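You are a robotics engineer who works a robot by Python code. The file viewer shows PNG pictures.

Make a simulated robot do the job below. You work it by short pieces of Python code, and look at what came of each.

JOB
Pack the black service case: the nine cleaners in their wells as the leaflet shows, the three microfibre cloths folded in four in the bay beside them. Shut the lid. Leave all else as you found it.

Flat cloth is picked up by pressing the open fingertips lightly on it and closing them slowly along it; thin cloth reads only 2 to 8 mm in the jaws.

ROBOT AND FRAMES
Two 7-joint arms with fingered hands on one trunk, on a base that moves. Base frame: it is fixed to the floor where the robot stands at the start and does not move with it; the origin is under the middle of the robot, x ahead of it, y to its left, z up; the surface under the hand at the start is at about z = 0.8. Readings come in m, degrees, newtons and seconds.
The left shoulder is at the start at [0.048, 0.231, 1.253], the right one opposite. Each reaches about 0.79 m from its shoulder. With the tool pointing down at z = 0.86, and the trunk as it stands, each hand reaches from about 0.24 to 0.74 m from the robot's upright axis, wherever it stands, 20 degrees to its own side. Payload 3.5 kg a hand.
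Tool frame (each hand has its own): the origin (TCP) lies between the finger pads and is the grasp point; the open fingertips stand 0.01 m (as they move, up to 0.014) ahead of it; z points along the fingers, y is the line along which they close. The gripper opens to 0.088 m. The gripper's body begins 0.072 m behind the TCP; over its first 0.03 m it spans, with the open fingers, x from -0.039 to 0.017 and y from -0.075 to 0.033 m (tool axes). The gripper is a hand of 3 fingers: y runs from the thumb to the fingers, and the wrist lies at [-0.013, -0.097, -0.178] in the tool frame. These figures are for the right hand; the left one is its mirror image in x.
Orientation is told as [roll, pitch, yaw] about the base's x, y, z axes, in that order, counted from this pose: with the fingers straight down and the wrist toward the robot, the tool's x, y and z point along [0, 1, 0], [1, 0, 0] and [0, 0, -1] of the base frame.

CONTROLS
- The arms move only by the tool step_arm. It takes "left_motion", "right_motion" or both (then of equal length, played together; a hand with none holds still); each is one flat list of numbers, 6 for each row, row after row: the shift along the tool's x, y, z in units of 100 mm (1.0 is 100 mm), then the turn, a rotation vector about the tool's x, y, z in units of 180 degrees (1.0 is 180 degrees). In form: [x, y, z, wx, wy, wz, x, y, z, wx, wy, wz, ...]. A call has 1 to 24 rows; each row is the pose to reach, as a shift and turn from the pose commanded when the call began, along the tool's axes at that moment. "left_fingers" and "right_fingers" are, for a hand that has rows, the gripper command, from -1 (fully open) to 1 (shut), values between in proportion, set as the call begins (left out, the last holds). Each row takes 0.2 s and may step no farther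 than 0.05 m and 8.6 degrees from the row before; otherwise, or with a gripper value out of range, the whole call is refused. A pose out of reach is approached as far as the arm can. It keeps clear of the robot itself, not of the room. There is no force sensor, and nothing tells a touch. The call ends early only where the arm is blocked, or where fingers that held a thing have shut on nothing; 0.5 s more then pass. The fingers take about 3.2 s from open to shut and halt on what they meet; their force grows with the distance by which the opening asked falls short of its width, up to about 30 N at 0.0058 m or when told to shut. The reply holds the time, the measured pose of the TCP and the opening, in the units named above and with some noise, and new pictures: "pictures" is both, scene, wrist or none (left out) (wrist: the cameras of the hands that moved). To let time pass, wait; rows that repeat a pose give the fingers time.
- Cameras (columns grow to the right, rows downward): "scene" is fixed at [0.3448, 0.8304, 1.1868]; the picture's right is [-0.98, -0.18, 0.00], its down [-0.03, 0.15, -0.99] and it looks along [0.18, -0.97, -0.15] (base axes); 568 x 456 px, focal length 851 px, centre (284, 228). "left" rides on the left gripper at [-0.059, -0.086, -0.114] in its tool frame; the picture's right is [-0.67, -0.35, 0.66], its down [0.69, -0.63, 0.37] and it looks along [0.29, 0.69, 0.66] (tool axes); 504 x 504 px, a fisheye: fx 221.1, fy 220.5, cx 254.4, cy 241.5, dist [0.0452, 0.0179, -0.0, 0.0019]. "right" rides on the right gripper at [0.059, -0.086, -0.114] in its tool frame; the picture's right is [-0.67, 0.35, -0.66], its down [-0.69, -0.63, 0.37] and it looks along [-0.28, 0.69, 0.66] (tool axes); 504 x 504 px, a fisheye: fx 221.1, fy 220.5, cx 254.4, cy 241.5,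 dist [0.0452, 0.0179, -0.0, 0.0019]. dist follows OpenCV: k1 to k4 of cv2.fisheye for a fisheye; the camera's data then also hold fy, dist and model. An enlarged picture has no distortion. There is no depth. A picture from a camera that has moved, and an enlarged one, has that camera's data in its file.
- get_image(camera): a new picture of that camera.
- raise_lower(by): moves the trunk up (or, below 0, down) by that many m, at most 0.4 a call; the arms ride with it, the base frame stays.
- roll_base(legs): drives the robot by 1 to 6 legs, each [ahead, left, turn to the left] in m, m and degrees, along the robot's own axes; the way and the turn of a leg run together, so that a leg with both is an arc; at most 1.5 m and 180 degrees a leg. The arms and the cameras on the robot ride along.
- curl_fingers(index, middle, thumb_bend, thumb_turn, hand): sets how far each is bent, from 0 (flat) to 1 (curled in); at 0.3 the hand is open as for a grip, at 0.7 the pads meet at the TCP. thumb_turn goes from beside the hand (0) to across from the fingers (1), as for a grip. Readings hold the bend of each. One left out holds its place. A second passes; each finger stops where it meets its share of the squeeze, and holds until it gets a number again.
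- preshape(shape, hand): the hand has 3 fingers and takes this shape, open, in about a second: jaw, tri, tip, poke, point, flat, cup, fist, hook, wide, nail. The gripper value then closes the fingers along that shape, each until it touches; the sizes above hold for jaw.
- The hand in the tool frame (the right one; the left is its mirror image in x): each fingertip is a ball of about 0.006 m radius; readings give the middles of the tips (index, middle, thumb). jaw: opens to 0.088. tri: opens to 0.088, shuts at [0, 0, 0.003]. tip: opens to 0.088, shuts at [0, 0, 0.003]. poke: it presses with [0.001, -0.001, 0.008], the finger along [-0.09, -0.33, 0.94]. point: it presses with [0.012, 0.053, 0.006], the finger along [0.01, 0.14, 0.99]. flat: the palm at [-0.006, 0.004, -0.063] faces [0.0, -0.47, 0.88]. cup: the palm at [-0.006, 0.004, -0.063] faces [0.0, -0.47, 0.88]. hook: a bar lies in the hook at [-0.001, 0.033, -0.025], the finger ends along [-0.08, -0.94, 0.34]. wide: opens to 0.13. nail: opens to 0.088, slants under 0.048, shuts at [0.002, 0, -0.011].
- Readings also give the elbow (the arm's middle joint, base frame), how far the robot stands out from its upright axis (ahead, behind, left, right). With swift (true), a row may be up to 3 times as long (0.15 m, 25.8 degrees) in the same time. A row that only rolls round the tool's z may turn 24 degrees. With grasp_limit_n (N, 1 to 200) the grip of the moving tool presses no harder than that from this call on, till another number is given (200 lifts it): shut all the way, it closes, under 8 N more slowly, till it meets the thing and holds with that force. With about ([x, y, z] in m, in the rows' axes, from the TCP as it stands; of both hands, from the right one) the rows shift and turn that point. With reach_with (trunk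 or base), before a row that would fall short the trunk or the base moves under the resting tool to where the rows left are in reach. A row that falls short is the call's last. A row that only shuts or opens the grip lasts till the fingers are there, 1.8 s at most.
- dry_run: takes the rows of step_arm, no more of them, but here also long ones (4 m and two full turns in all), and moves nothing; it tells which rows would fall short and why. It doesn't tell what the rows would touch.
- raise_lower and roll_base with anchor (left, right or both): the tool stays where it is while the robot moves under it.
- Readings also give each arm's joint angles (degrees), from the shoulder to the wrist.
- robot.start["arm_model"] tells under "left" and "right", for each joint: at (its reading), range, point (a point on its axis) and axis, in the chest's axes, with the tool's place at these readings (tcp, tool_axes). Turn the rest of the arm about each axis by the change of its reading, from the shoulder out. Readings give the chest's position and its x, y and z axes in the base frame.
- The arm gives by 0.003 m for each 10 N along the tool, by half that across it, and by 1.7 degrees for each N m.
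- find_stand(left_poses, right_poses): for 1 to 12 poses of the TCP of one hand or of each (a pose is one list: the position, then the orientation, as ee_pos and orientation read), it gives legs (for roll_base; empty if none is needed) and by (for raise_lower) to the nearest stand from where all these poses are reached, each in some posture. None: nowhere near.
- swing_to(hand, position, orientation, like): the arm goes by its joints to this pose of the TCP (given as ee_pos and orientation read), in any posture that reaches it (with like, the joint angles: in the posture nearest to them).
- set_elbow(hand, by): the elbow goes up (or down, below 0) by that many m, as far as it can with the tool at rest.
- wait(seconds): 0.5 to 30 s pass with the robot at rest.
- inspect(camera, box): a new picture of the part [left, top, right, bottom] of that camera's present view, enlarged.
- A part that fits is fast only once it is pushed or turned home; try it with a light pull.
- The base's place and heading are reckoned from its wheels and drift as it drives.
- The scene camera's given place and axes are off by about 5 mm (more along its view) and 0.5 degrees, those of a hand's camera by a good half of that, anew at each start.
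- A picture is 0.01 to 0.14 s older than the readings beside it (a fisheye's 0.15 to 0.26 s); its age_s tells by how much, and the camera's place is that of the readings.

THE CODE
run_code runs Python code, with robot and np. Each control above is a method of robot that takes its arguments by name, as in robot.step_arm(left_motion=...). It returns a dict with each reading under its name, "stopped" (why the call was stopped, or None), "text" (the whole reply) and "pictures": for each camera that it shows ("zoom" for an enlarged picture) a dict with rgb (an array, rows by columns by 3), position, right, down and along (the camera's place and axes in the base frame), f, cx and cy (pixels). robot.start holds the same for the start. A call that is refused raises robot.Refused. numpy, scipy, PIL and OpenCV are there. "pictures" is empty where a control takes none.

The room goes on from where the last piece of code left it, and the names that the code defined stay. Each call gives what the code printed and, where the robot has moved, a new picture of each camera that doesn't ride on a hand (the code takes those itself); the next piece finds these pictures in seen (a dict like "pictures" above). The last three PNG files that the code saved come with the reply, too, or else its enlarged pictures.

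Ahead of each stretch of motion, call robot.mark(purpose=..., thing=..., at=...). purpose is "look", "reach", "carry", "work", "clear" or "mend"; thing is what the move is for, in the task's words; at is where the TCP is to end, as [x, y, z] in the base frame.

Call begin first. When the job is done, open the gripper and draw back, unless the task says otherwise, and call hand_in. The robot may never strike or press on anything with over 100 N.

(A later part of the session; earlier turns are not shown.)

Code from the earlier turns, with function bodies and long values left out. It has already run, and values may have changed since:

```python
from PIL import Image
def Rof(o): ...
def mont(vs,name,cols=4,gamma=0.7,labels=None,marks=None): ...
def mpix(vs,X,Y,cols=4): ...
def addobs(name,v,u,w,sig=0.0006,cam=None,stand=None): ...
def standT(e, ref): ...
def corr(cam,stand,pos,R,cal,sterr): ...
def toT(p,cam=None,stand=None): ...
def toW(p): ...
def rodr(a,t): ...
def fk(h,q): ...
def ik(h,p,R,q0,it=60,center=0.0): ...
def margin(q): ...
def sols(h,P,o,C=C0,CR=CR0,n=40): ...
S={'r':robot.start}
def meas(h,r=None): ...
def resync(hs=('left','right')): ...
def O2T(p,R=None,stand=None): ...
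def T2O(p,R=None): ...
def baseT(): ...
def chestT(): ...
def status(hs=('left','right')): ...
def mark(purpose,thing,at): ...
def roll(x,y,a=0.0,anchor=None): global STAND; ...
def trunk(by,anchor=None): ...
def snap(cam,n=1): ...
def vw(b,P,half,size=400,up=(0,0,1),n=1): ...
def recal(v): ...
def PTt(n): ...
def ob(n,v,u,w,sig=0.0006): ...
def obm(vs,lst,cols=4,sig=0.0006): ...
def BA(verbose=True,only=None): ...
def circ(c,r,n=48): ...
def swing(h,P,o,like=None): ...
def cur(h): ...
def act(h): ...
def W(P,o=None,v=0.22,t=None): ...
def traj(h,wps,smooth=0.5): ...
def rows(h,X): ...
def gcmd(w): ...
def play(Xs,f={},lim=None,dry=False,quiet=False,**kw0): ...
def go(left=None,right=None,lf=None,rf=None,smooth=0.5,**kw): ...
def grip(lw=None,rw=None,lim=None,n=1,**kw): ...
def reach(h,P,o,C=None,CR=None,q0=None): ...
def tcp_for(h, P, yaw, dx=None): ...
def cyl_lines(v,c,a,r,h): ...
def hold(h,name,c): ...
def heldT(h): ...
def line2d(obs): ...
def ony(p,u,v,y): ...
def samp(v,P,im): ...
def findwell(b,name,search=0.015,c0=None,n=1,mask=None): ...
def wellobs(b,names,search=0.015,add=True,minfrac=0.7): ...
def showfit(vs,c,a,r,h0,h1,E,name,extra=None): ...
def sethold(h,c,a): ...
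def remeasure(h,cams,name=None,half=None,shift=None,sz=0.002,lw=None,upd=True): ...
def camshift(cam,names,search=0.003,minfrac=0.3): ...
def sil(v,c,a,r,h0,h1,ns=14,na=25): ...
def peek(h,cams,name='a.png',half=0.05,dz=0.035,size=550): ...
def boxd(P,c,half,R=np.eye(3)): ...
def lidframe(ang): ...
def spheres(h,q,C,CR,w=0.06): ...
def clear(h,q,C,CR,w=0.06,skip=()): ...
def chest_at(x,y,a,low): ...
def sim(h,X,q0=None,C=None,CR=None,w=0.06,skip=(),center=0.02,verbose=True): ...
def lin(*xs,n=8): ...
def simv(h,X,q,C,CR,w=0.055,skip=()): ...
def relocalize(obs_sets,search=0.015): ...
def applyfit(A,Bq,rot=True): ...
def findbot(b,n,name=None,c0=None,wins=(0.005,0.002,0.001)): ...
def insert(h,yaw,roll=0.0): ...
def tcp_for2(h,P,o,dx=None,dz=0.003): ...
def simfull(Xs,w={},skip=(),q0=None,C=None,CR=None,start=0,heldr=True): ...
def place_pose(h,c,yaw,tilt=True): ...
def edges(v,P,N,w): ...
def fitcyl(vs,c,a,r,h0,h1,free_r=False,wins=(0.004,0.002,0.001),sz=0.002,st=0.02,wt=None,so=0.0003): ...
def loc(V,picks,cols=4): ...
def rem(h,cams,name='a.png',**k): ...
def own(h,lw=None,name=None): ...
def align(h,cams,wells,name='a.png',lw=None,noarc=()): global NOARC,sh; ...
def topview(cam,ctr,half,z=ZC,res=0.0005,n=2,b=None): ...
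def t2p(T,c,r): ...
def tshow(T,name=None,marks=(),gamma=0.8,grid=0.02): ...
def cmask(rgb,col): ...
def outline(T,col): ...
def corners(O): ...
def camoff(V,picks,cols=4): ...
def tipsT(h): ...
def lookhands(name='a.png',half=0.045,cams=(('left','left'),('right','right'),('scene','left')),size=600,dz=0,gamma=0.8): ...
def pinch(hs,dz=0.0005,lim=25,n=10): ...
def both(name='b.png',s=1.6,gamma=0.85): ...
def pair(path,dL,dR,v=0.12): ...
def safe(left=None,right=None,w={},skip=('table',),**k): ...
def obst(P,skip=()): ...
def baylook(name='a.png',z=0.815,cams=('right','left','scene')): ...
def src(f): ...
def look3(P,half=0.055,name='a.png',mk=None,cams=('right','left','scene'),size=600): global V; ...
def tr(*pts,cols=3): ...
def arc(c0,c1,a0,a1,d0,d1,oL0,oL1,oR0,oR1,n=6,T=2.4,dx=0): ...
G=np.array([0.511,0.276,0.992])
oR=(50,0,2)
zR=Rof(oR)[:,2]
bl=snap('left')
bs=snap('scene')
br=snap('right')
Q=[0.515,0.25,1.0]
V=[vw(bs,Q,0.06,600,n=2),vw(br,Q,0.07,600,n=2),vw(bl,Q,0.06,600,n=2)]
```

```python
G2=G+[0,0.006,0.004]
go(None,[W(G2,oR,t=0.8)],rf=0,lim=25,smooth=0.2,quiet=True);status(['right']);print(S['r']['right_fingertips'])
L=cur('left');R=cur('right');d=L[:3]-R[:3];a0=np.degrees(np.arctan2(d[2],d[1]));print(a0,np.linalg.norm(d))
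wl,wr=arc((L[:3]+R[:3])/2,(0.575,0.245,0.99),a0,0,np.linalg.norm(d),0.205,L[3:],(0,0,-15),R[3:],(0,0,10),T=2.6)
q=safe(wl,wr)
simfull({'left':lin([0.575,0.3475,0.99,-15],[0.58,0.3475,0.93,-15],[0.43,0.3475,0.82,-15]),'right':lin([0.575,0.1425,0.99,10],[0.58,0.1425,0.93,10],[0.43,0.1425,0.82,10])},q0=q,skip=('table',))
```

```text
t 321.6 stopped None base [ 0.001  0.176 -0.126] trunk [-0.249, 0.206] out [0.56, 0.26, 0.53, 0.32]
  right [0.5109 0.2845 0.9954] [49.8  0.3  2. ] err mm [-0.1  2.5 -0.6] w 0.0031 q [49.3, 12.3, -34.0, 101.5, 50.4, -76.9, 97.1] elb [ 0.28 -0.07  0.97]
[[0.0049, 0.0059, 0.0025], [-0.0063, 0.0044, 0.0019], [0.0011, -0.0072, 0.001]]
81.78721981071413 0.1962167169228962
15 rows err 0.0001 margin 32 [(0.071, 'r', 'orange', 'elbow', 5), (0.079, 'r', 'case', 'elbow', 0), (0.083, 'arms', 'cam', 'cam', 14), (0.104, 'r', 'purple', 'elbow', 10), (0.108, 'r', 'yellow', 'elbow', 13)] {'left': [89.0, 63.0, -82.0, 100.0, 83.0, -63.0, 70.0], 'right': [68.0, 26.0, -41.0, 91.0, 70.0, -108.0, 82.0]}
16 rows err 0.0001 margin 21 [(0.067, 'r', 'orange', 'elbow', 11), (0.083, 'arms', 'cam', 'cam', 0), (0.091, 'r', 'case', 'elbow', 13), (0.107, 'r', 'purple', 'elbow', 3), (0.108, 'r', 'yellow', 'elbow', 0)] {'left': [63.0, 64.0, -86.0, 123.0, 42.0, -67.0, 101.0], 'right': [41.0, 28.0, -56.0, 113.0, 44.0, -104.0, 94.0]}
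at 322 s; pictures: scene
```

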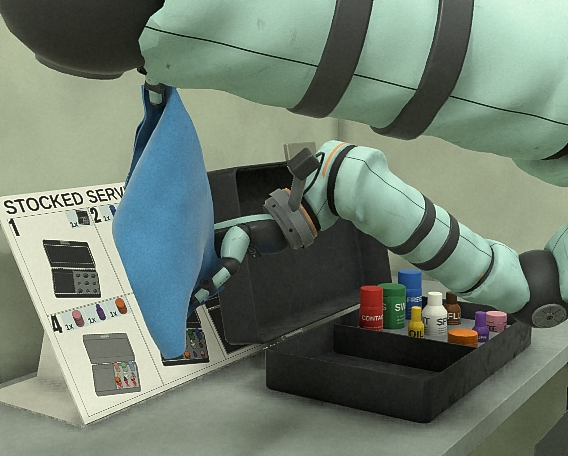

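```python
wl,wr=arc((L[:3]+R[:3])/2,(0.575,0.245,0.985),a0,0,np.linalg.norm(d),0.212,L[3:],(0,0,-15),R[3:],(0,0,10),T=2.6)
mark('mend','blue microfibre cloth',(0.575,0.139,0.985))
go(wl+[W(None,t=0.3)],wr+[W(None,t=0.3)])
look3([0.575,0.245,0.94],half=0.16,cams=('left','right','scene'));both('b.png')
```

```text
t 325.2 stopped None base [ 0.001  0.176 -0.126] trunk [-0.249, 0.206] out [0.62, 0.26, 0.5, 0.36]
  left [0.5749 0.352  0.9847] [ -0.2  -0.1 -15.1] err mm [-0.1  1.  -0.3] w 0.0 q [87.9, 64.3, -81.1, 101.3, 82.4, -62.2, 69.0] elb [0.3  0.6  1.21]
  right [0.5749 0.141  0.9853] [0.  0.2 9.9] err mm [-0.1  2.   0.3] w 0.0031 q [67.4, 26.1, -41.0, 91.4, 69.5, -108.7, 82.1] elb [ 0.33 -0.12  1.06]
at 325 s; pictures: scene, a.png, b.png
```

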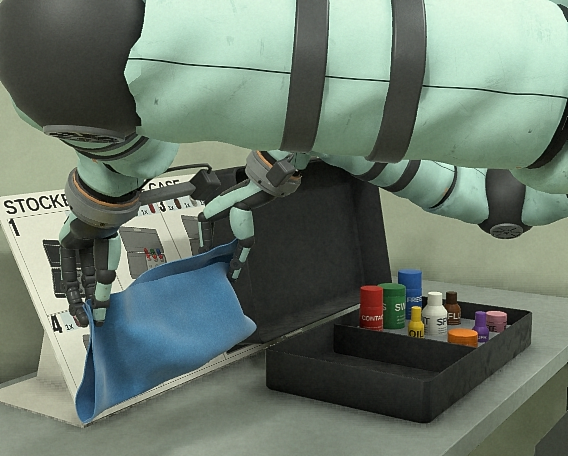

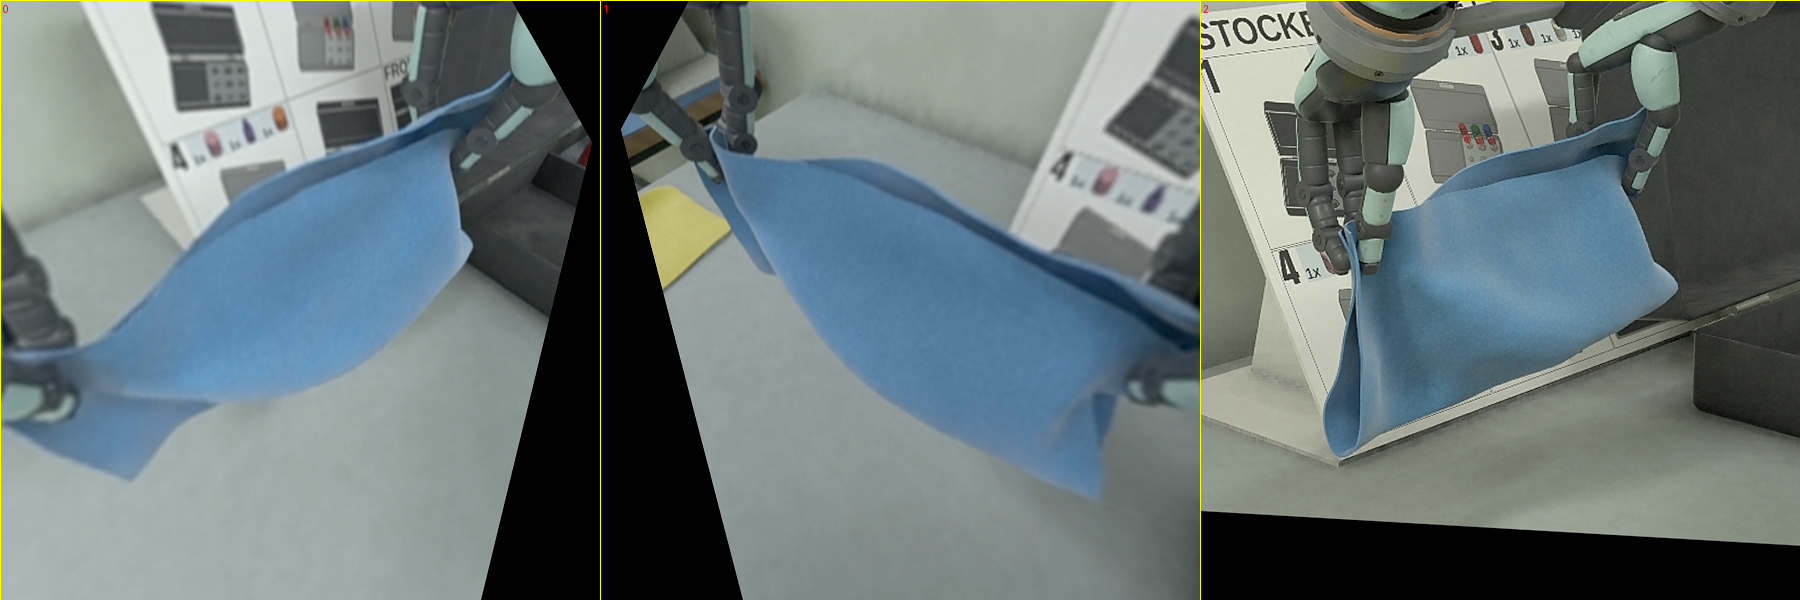

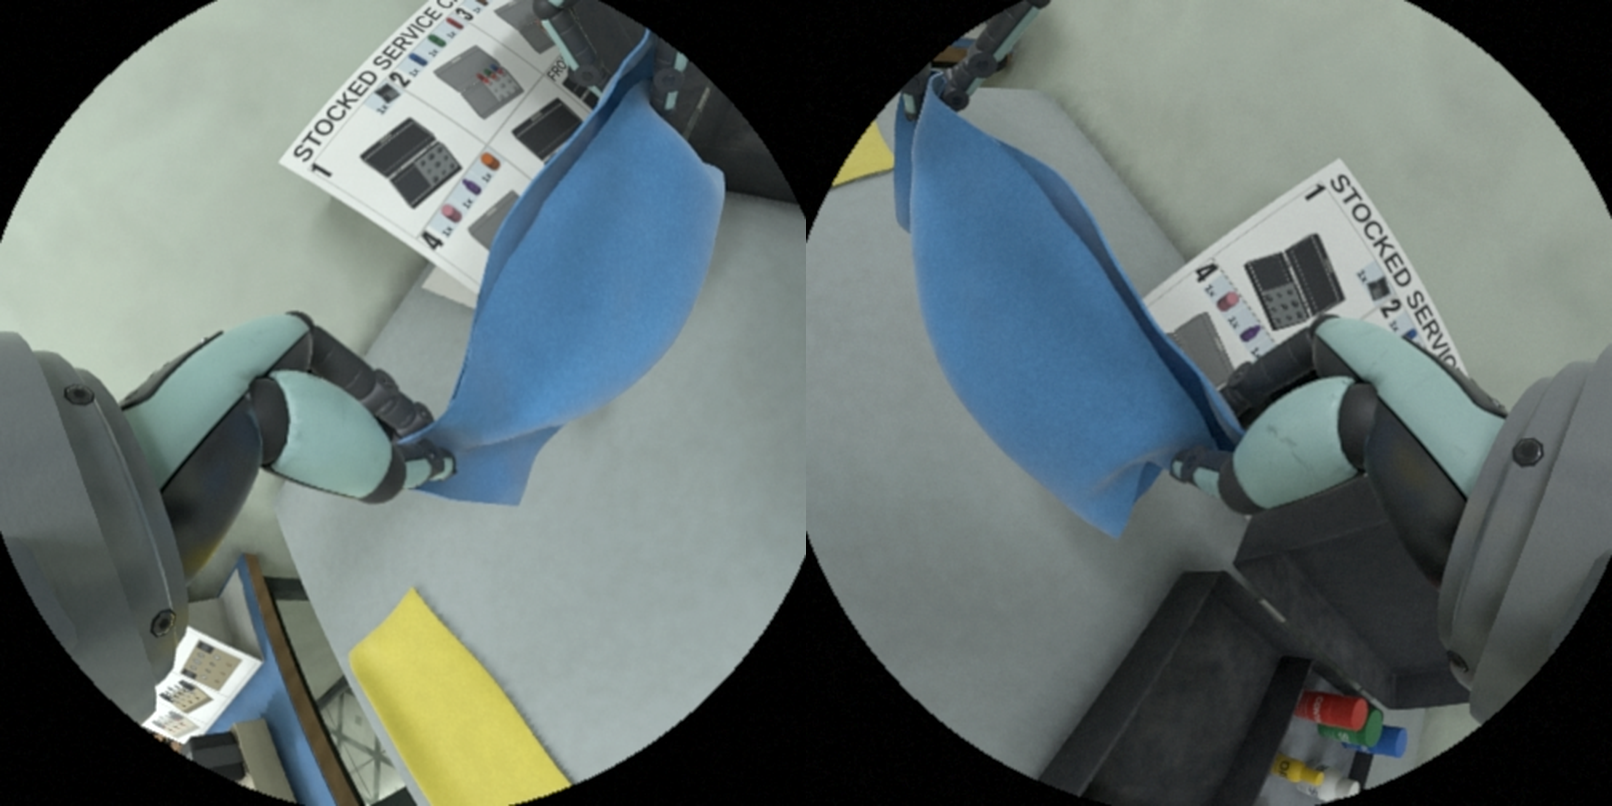

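```python
dL=np.array([0,0.354,0]);dR=np.array([0,0.137,0])
path=[(0.60,0,0.925),(0.575,0,0.895),(0.515,0,0.855),(0.47,0,0.829),(0.45,0,0.819)]
wl,wr=pair(path,dL,dR,v=0.11)
for w_ in wl[1:]: w_['o']=np.array([0,0,-8.])
for w_ in wr[1:]: w_['o']=np.array([0,0,8.])
safe(wl,wr)
mark('mend','blue microfibre cloth',(0.45,0.137,0.819))
go(wl+[W(None,t=0.3)],wr+[W(None,t=0.3)])
look3([0.50,0.245,0.82],half=0.16,cams=('left','right','scene'));both('b.png')
```

```text
14 rows err 0.0002 margin 24 [(0.065, 'r', 'orange', 'elbow', 7), (0.08, 'arms', 'cam', 'cam', 6), (0.088, 'r', 'case', 'elbow', 9), (0.105, 'r', 'lid', 'palm', 3), (0.107, 'r', 'purple', 'elbow', 1)] {'left': [65.0, 62.0, -86.0, 120.0, 44.0, -71.0, 107.0], 'right': [42.0, 27.0, -54.0, 109.0, 44.0, -102.0, 93.0]}
t 328.3 stopped None base [ 0.001  0.176 -0.126] trunk [-0.249, 0.206] out [0.49, 0.26, 0.52, 0.39]
  left [0.4495 0.3547 0.8185] [-0.1  0.1 -8.1] err mm [-0.5  0.7 -0.5] w 0.0 q [64.5, 62.4, -86.7, 119.9, 43.9, -70.1, 106.4] elb [0.27 0.63 1.12]
  right [0.4499 0.139  0.8197] [-0.2  0.2  8. ] err mm [-0.1  2.   0.7] w 0.0027 q [41.7, 26.2, -53.5, 109.2, 44.6, -103.5, 92.8] elb [ 0.24 -0.15  0.95]
at 329 s; pictures: scene, a.png, b.png
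```

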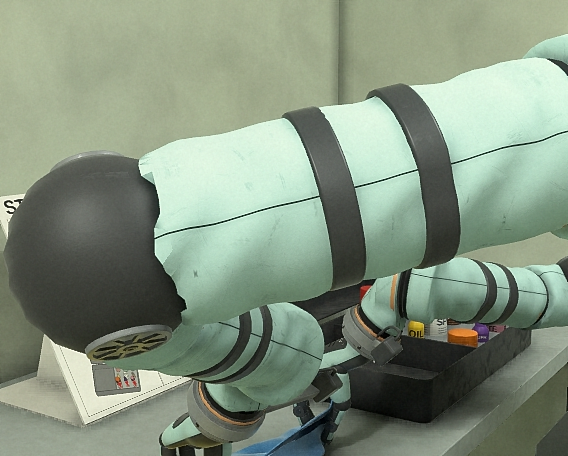

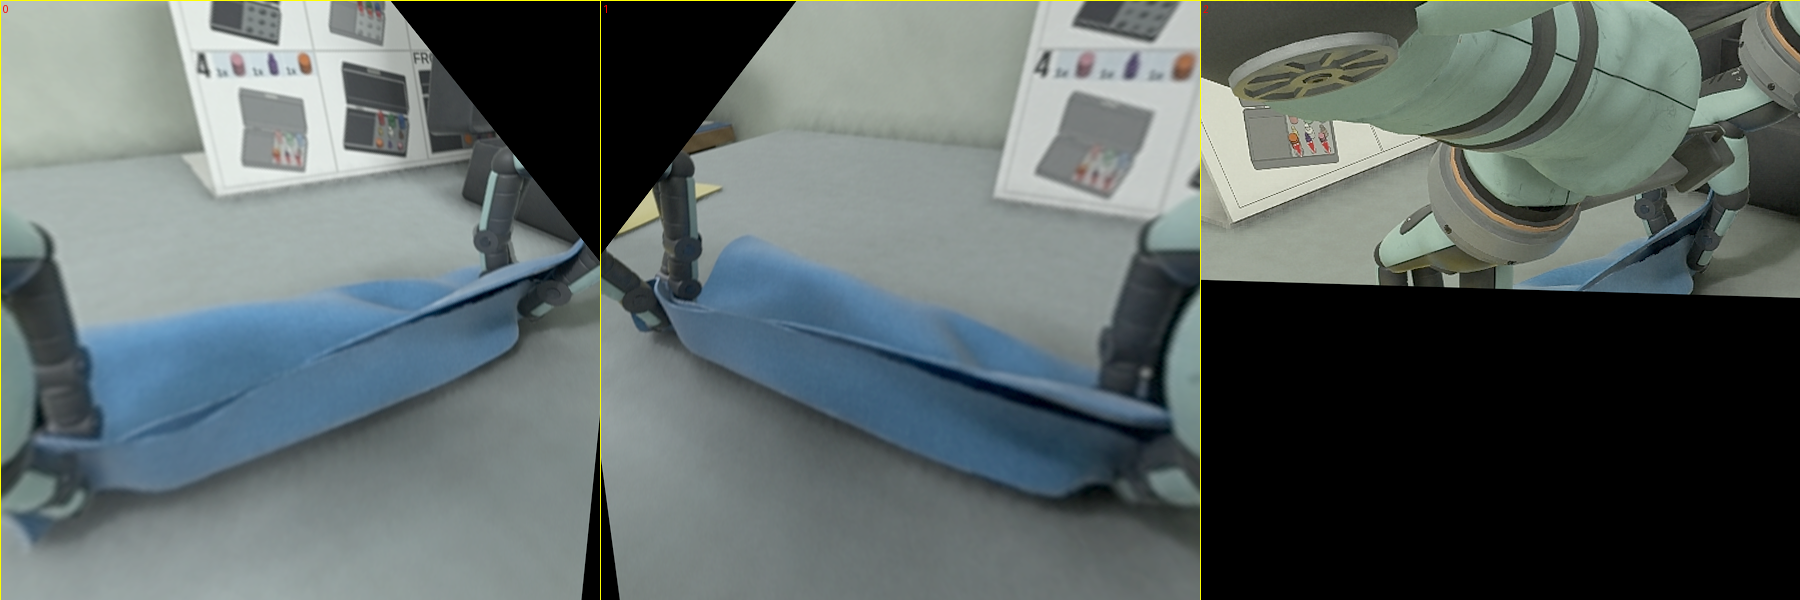

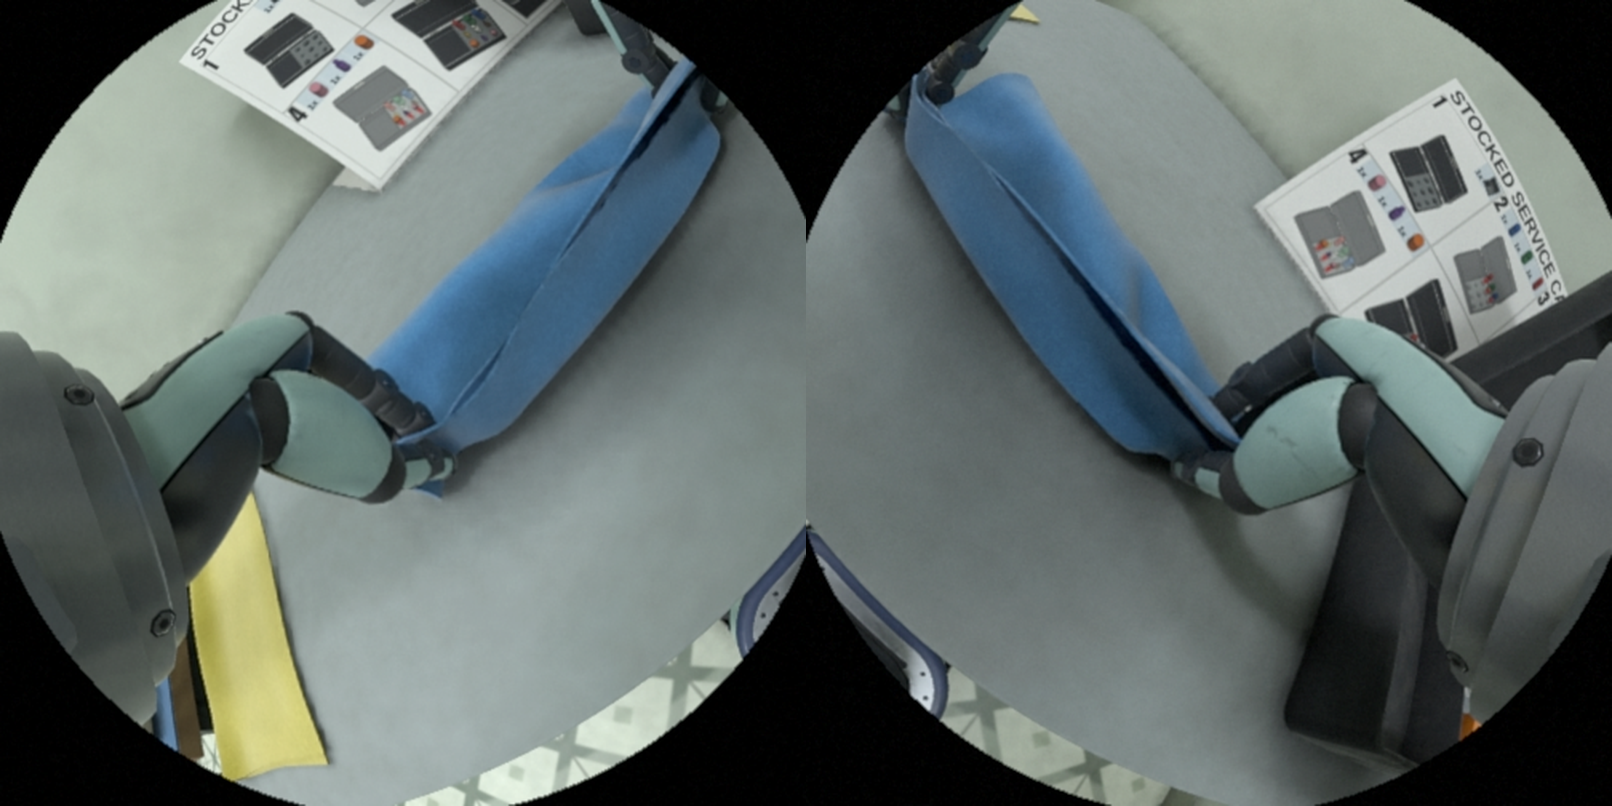

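```python
mark('mend','blue microfibre cloth',(0.40,0.137,0.90))
go([W((0.446,0.354,0.822),t=1.2)],[W((0.446,0.137,0.822),t=1.2)],lf=0.042,rf=0.042,smooth=0.2,quiet=True)
both('c.png')
wl=[W((0.425,0.354,0.828),v=0.06),W((0.405,0.354,0.85),v=0.08),W(None,t=0.3)]
wr=[W((0.425,0.137,0.828),v=0.06),W((0.405,0.137,0.85),v=0.08),W(None,t=0.3)]
safe(wl,wr);go(wl,wr)
both('b.png')
```

```text
8 rows err 0.0002 margin 12 [(0.08, 'arms', 'cam', 'cam', 0), (0.097, 'r', 'case', 'elbow', 0), (0.103, 'r', 'orange', 'elbow', 0), (0.142, 'r', 'purple', 'elbow', 0), (0.182, 'r', 'lid', 'fing', 0)] {'left': [65.0, 67.0, -86.0, 132.0, 46.0, -79.0, 113.0], 'right': [38.0, 26.0, -52.0, 121.0, 49.0, -117.0, 99.0]}
t 333.0 stopped None base [ 0.001  0.176 -0.126] trunk [-0.249, 0.206] out [0.47, 0.26, 0.54, 0.39]
  left [0.4056 0.355  0.8496] [-0.1  0.1 -8.1] err mm [ 0.6  1.  -0.4] w 0.0413 q [64.1, 67.2, -85.3, 132.3, 46.4, -79.0, 112.2] elb [0.25 0.64 1.13]
  right [0.4053 0.1383 0.8501] [-0.2  0.3  8. ] err mm [0.3 1.3 0.1] w 0.0417 q [38.3, 25.4, -52.1, 120.8, 49.7, -118.4, 100.2] elb [ 0.23 -0.15  0.94]
at 333 s; pictures: scene, c.png, b.png
```

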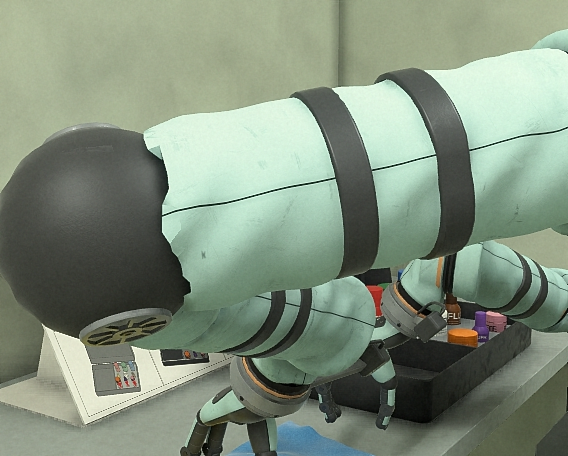

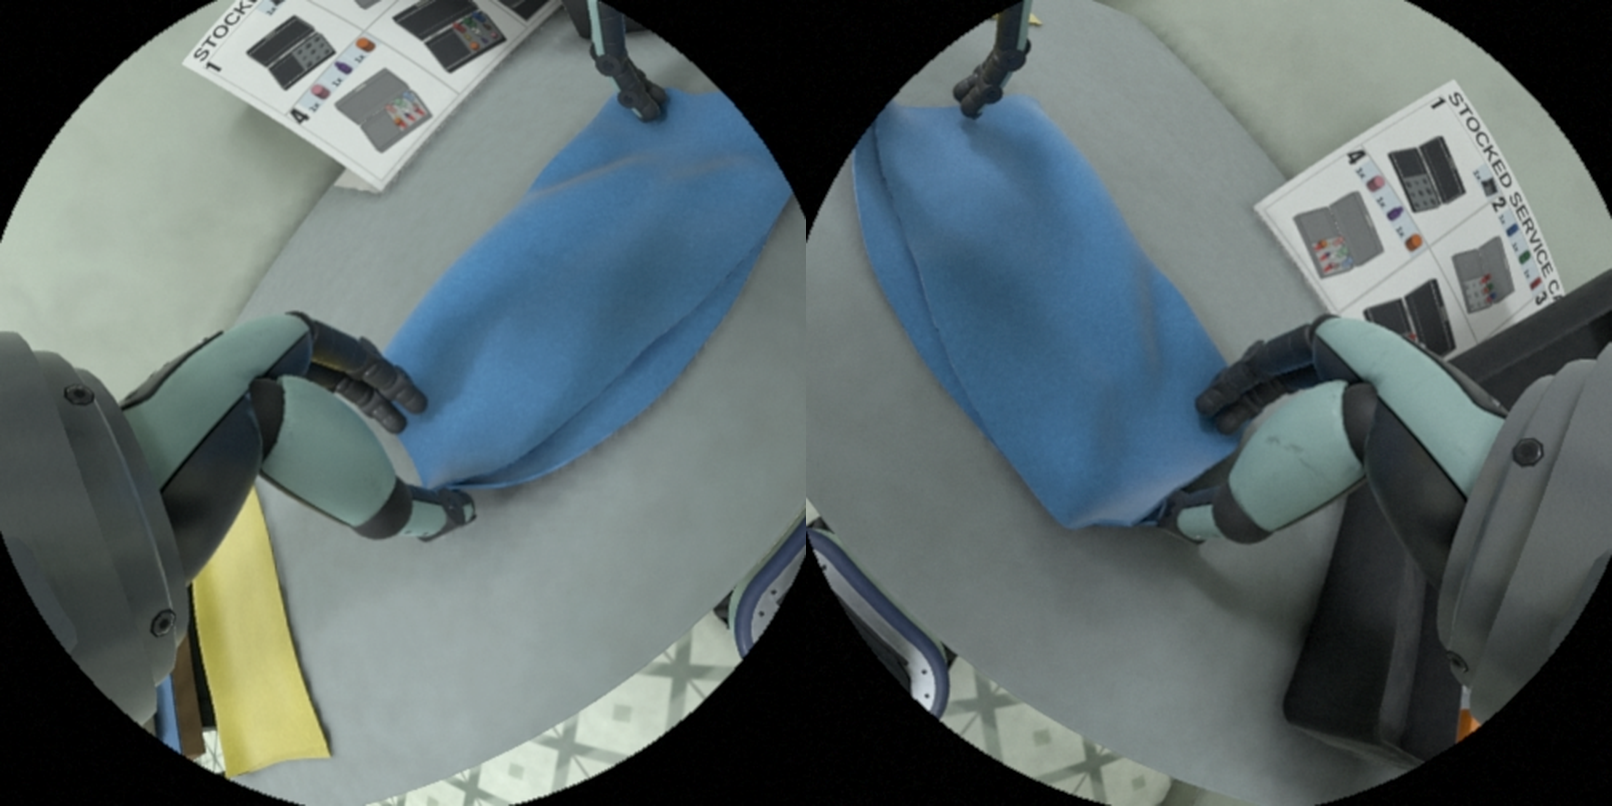

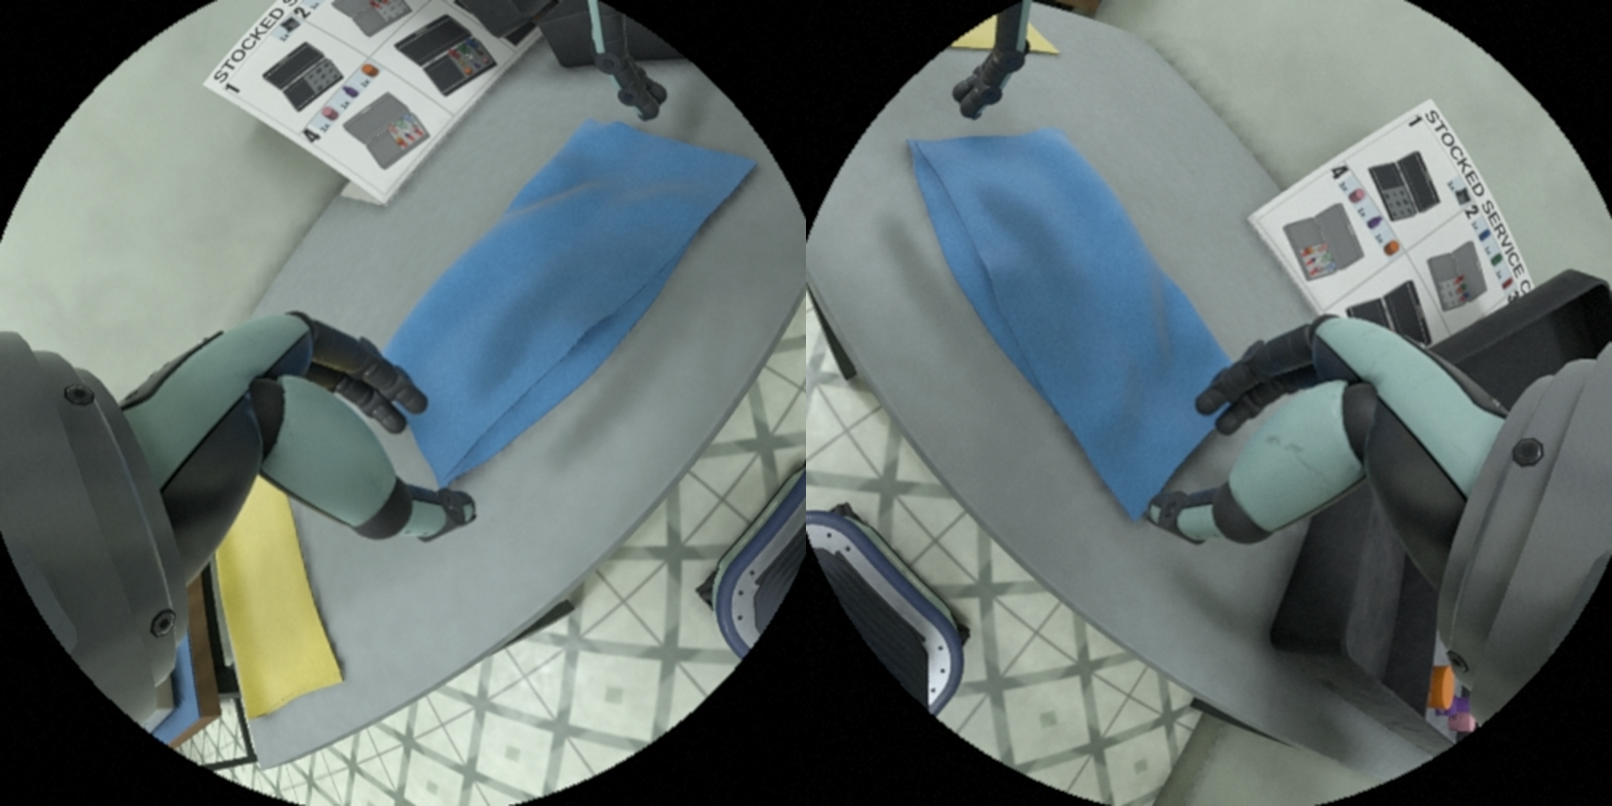

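```python
TL=topview('left',(0.48,0.245),0.16,z=0.808,res=0.0004);TR=topview('right',(0.48,0.245),0.16,z=0.808,res=0.0004)
M=Image.new('RGB',(1600,800));M.paste(tshow(TL),(0,0));M.paste(tshow(TR),(800,0));M.save('a.png')
look3([0.43,0.15,0.808],half=0.07,cams=('left','right'),name='b.png',size=800)
```

```text
at 333 s; pictures: a.png, b.png
```

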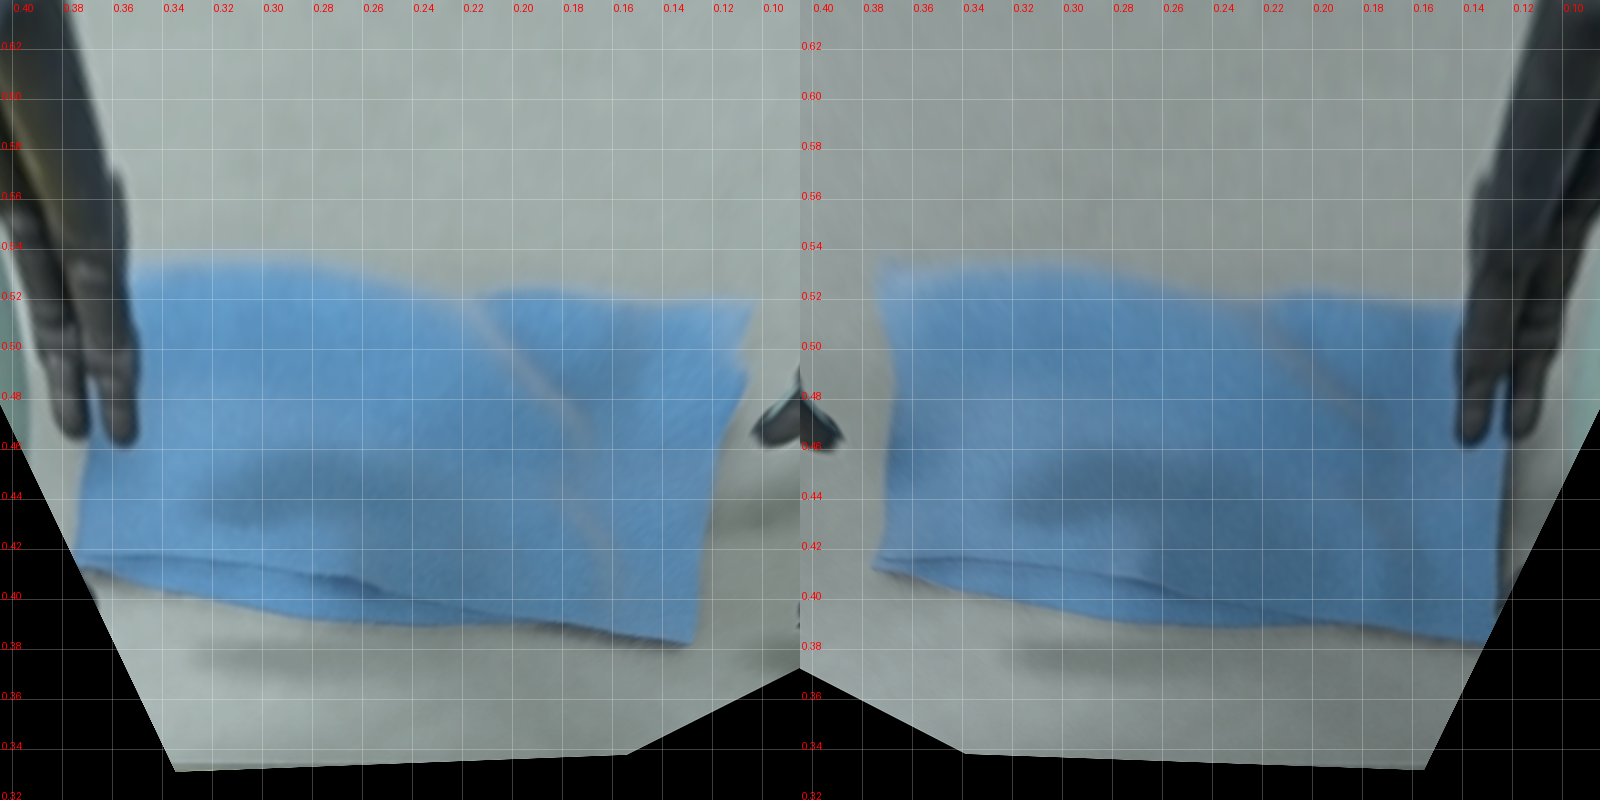

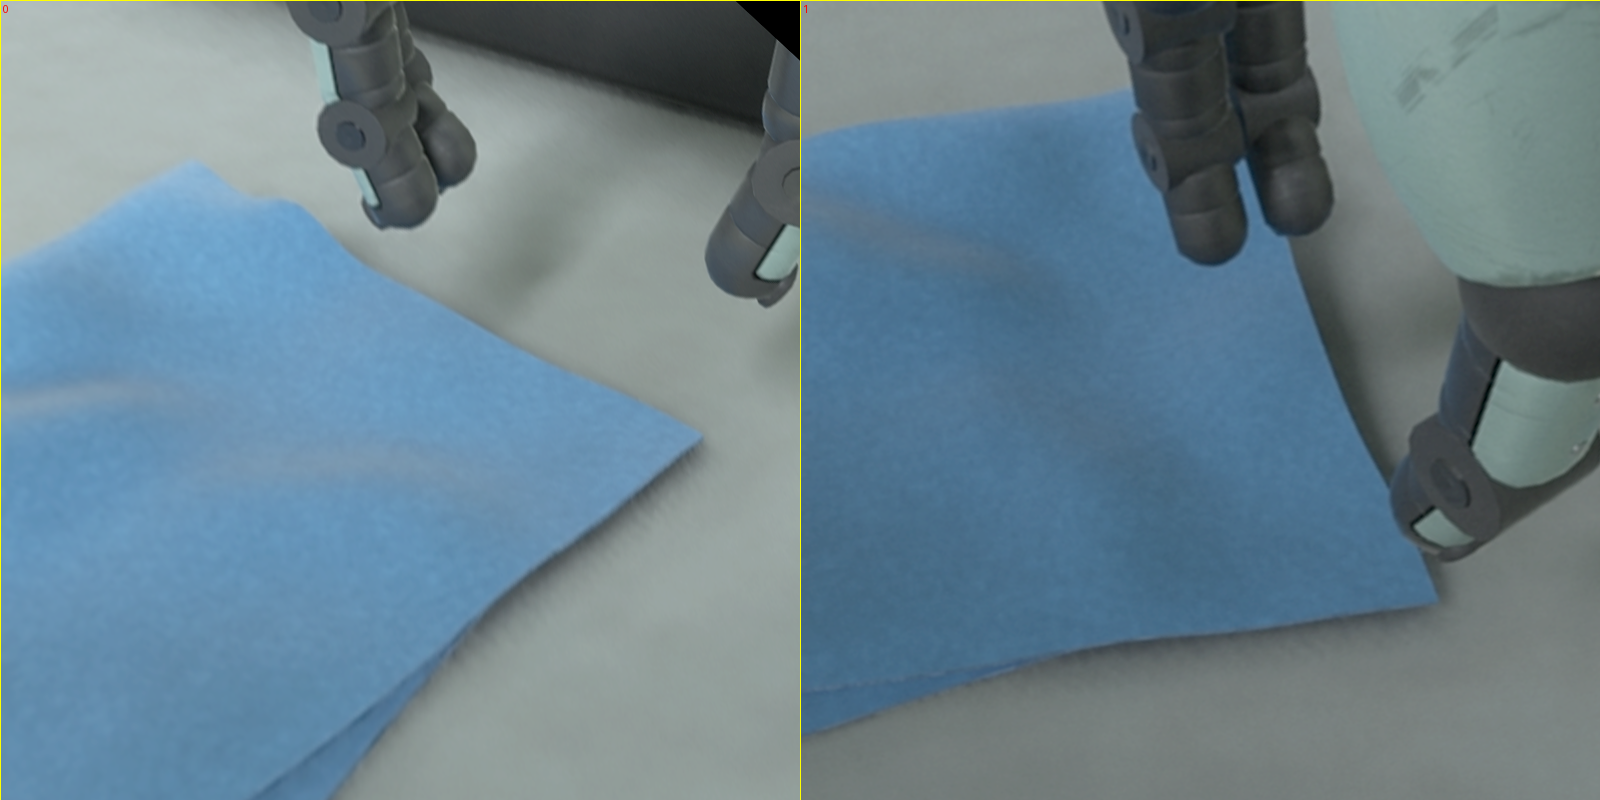

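```python
wr=[W((0.44,0.09,0.92),20),W((0.50,0.0,0.95),40),W(None,t=0.4)]
wl=[W((0.41,0.33,0.89),-25),W((0.40,0.20,0.875),-80),W((0.396,0.155,0.85),-95),W((0.396,0.155,0.826),-95,v=0.08),W(None,t=0.4)]
q=safe(wl,wr)
simfull({'left':lin([0.396,0.155,0.826,-95],[0.396,0.155,0.809,-95],[0.49,0.165,0.90,-95],[0.42,0.16,0.82,-95])},q0=q,skip=('table',))
```

```text
17 rows err 0.0002 margin 11 [(0.073, 'r', 'case', 'thumb', 3), (0.084, 'r', 'orange', 'elbow', 2), (0.087, 'arms', 'cam', 'cam', 0), (0.097, 'l', 'case', 'fing', 13), (0.1, 'r', 'lid', 'fing', 6)] {'left': [86.0, 37.0, -100.0, 98.0, 106.0, -30.0, -19.0], 'right': [44.0, 52.0, -29.0, 111.0, 87.0, -86.0, 35.0]}
24 rows err 0.0 margin 33 [(0.089, 'arms', 'knuck', 'fing', 15), (0.097, 'l', 'case', 'fing', 0), (0.175, 'l', 'lid', 'fing', 15), (0.227, 'l', 'leaflet', 'thumb', 15), (0.298, 'l', 'orange', 'fing', 0)] {'left': [83.0, 36.0, -97.0, 92.0, 113.0, -34.0, -27.0]}
at 333 s; pictures: none, as the robot has not moved
```

```python
mark('mend','blue microfibre cloth',(0.396,0.155,0.809))
go(wl,wr,lf=0.026)
tp=tipsT('left');print(tp.round(4))
TL=topview('left',(0.42,0.16),0.07,z=0.807,res=0.0002,n=3);TR=topview('right',(0.45,0.16),0.1,z=0.807,res=0.0002/0.7,n=3)
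M=Image.new('RGB',(1400,700));M.paste(tshow(TL,marks=list(tp)),(0,0));M.paste(tshow(TR,marks=list(tp)),(700,0));M.save('a.png')
look3([0.45,0.14,0.808],half=0.085,cams=('left','right'),name='b.png',size=800)
```

```text
t 337.1 stopped None base [ 0.001  0.176 -0.126] trunk [-0.249, 0.206] out [0.56, 0.26, 0.39, 0.52]
  left [0.396  0.156  0.8254] [ -0.3  -0.1 -94.8] err mm [-0.   1.  -0.6] w 0.0254 q [84.7, 37.6, -99.3, 99.1, 104.8, -30.7, -18.1] elb [0.35 0.5  1.14]
  right [0.4998 0.0011 0.9497] [ 0.1  0.1 39.8] err mm [-0.2  1.1 -0.3] w 0.0417 q [44.1, 51.2, -27.8, 111.5, 86.7, -88.7, 36.2] elb [ 0.24 -0.26  1.04]
[[0.3897 0.1382 0.8225]
 [0.4033 0.1369 0.8226]
 [0.3976 0.1766 0.8227]]
at 337 s; pictures: scene, a.png, b.png
```

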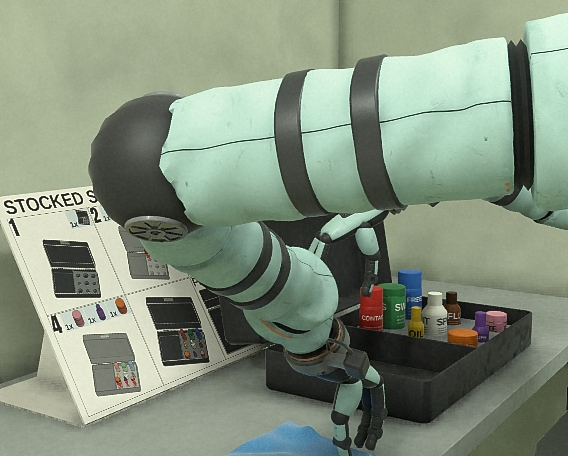

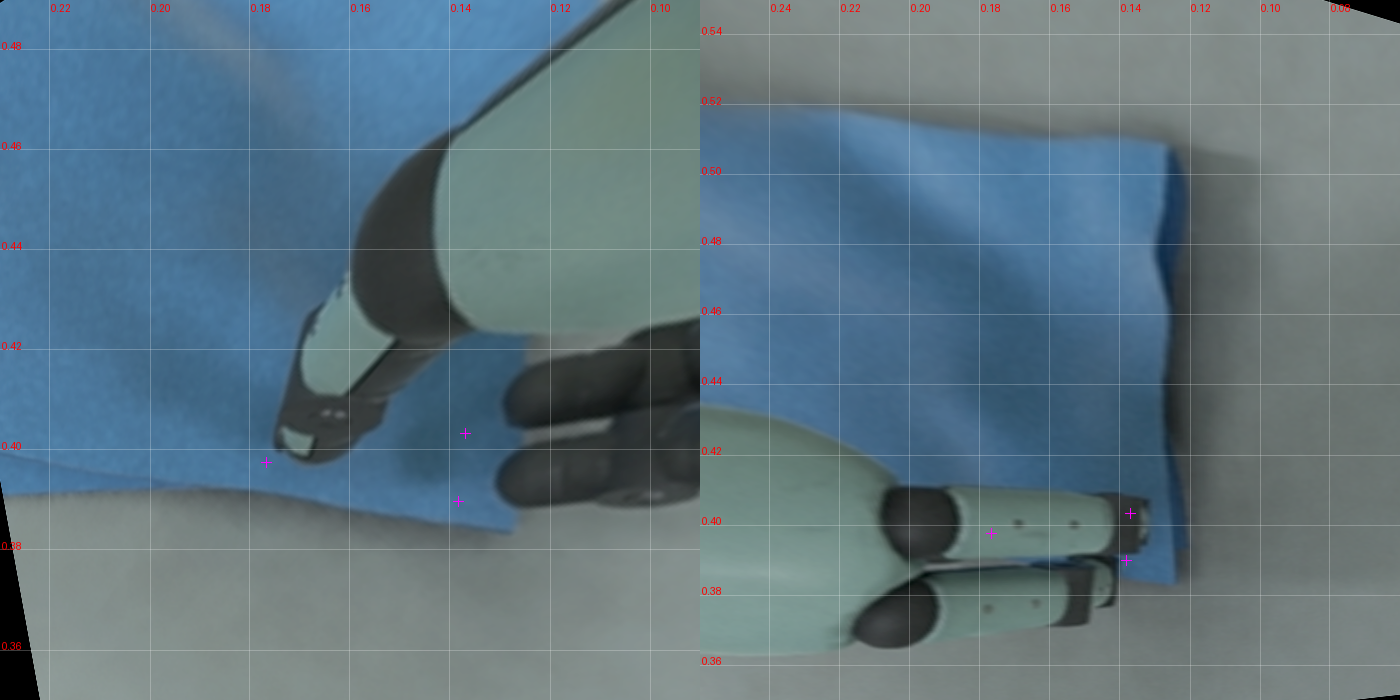

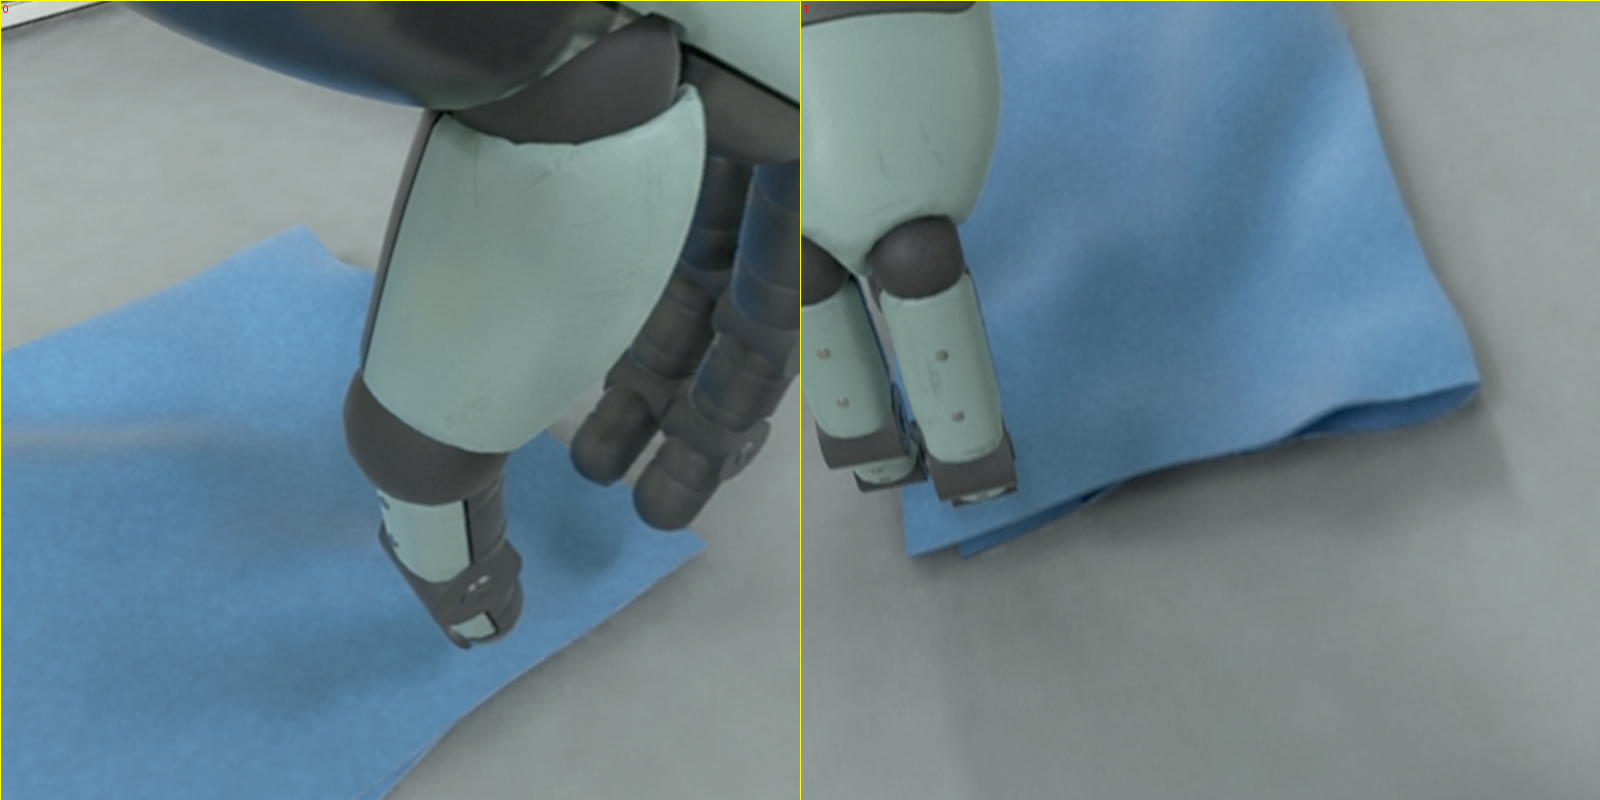

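```python
wl=[W((0.40,0.19,0.88),-88),W((0.45,0.42,0.93),-45),W((0.48,0.54,0.93),-12),W(None,t=0.3)]
wr=[W(None,t=0.9),W((0.48,0.12,0.94),68),W((0.46,0.247,0.87),84.5),W((0.46,0.247,0.83),84.5,v=0.1),W(None,t=0.4)]
q=safe(wl,wr)
q=simfull({'right':lin([0.46,0.247,0.83,84.5],[0.46,0.247,0.81,84.5],[0.46,0.247,0.96,84.5],[0.53,0.08,1.01,35],[0.56,0,1.005,10],[0.582,-0.081,0.985,0],[0.584,-0.081,0.93,0],[0.455,-0.081,0.823,0])},q0=q,skip=('table',))
```

```text
18 rows err 0.0002 margin 24 [(0.072, 'r', 'orange', 'elbow', 10), (0.08, 'r', 'case', 'fing', 0), (0.083, 'r', 'purple', 'elbow', 8), (0.1, 'r', 'lid', 'fing', 0), (0.102, 'l', 'case', 'fing', 0)] {'left': [91.0, 94.0, -108.0, 114.0, 72.0, -32.0, 54.0], 'right': [53.0, 14.0, -46.0, 80.0, 84.0, -80.0, -8.0]}
56 rows err 0.0002 margin 26 [(0.003, 'r', 'case', 'fing', 55), (0.027, 'r', 'lid', 'knuck', 39), (0.058, 'r', 'orange', 'flange', 54), (0.074, 'r', 'yellow', 'flange', 52), (0.077, 'r', 'red', 'palm', 49)] {'right': [24.0, 56.0, -35.0, 118.0, 49.0, -81.0, 77.0]}
at 337 s; pictures: none, as the robot has not moved
```

```python
mark('mend','blue microfibre cloth',(0.46,0.247,0.811))
go(wl,wr,lf=0.044,rf=0.044)
tp=tipsT('right');print(tp.round(4))
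TL=topview('left',(0.46,0.247),0.15,z=0.808,res=0.0004,n=2);TR=topview('right',(0.46,0.247),0.15,z=0.808,res=0.0004,n=2)
M=Image.new('RGB',(1500,750));M.paste(tshow(TL,marks=list(tp)),(0,0));M.paste(tshow(TR,marks=list(tp)),(750,0));M.save('a.png')
both('b.png')
```

```text
t 341.4 stopped None base [ 0.001  0.176 -0.126] trunk [-0.249, 0.206] out [0.54, 0.26, 0.59, 0.32]
  left [0.4802 0.5415 0.9291] [ -0.3   0.1 -12.1] err mm [ 0.2  1.5 -0.9] w 0.0425 q [90.8, 94.9, -107.3, 114.2, 73.3, -32.0, 52.5] elb [0.17 0.69 1.25]
  right [0.46   0.2485 0.8301] [ 0.1  0.1 84.4] err mm [0.  1.5 0.1] w 0.0437 q [52.6, 14.3, -45.5, 81.1, 83.7, -80.5, -6.9] elb [ 0.29 -0.08  0.98]
[[0.4575 0.2767 0.8254]
 [0.4716 0.2758 0.8268]
 [0.4573 0.2202 0.8278]]
at 341 s; pictures: scene, a.png, b.png
```

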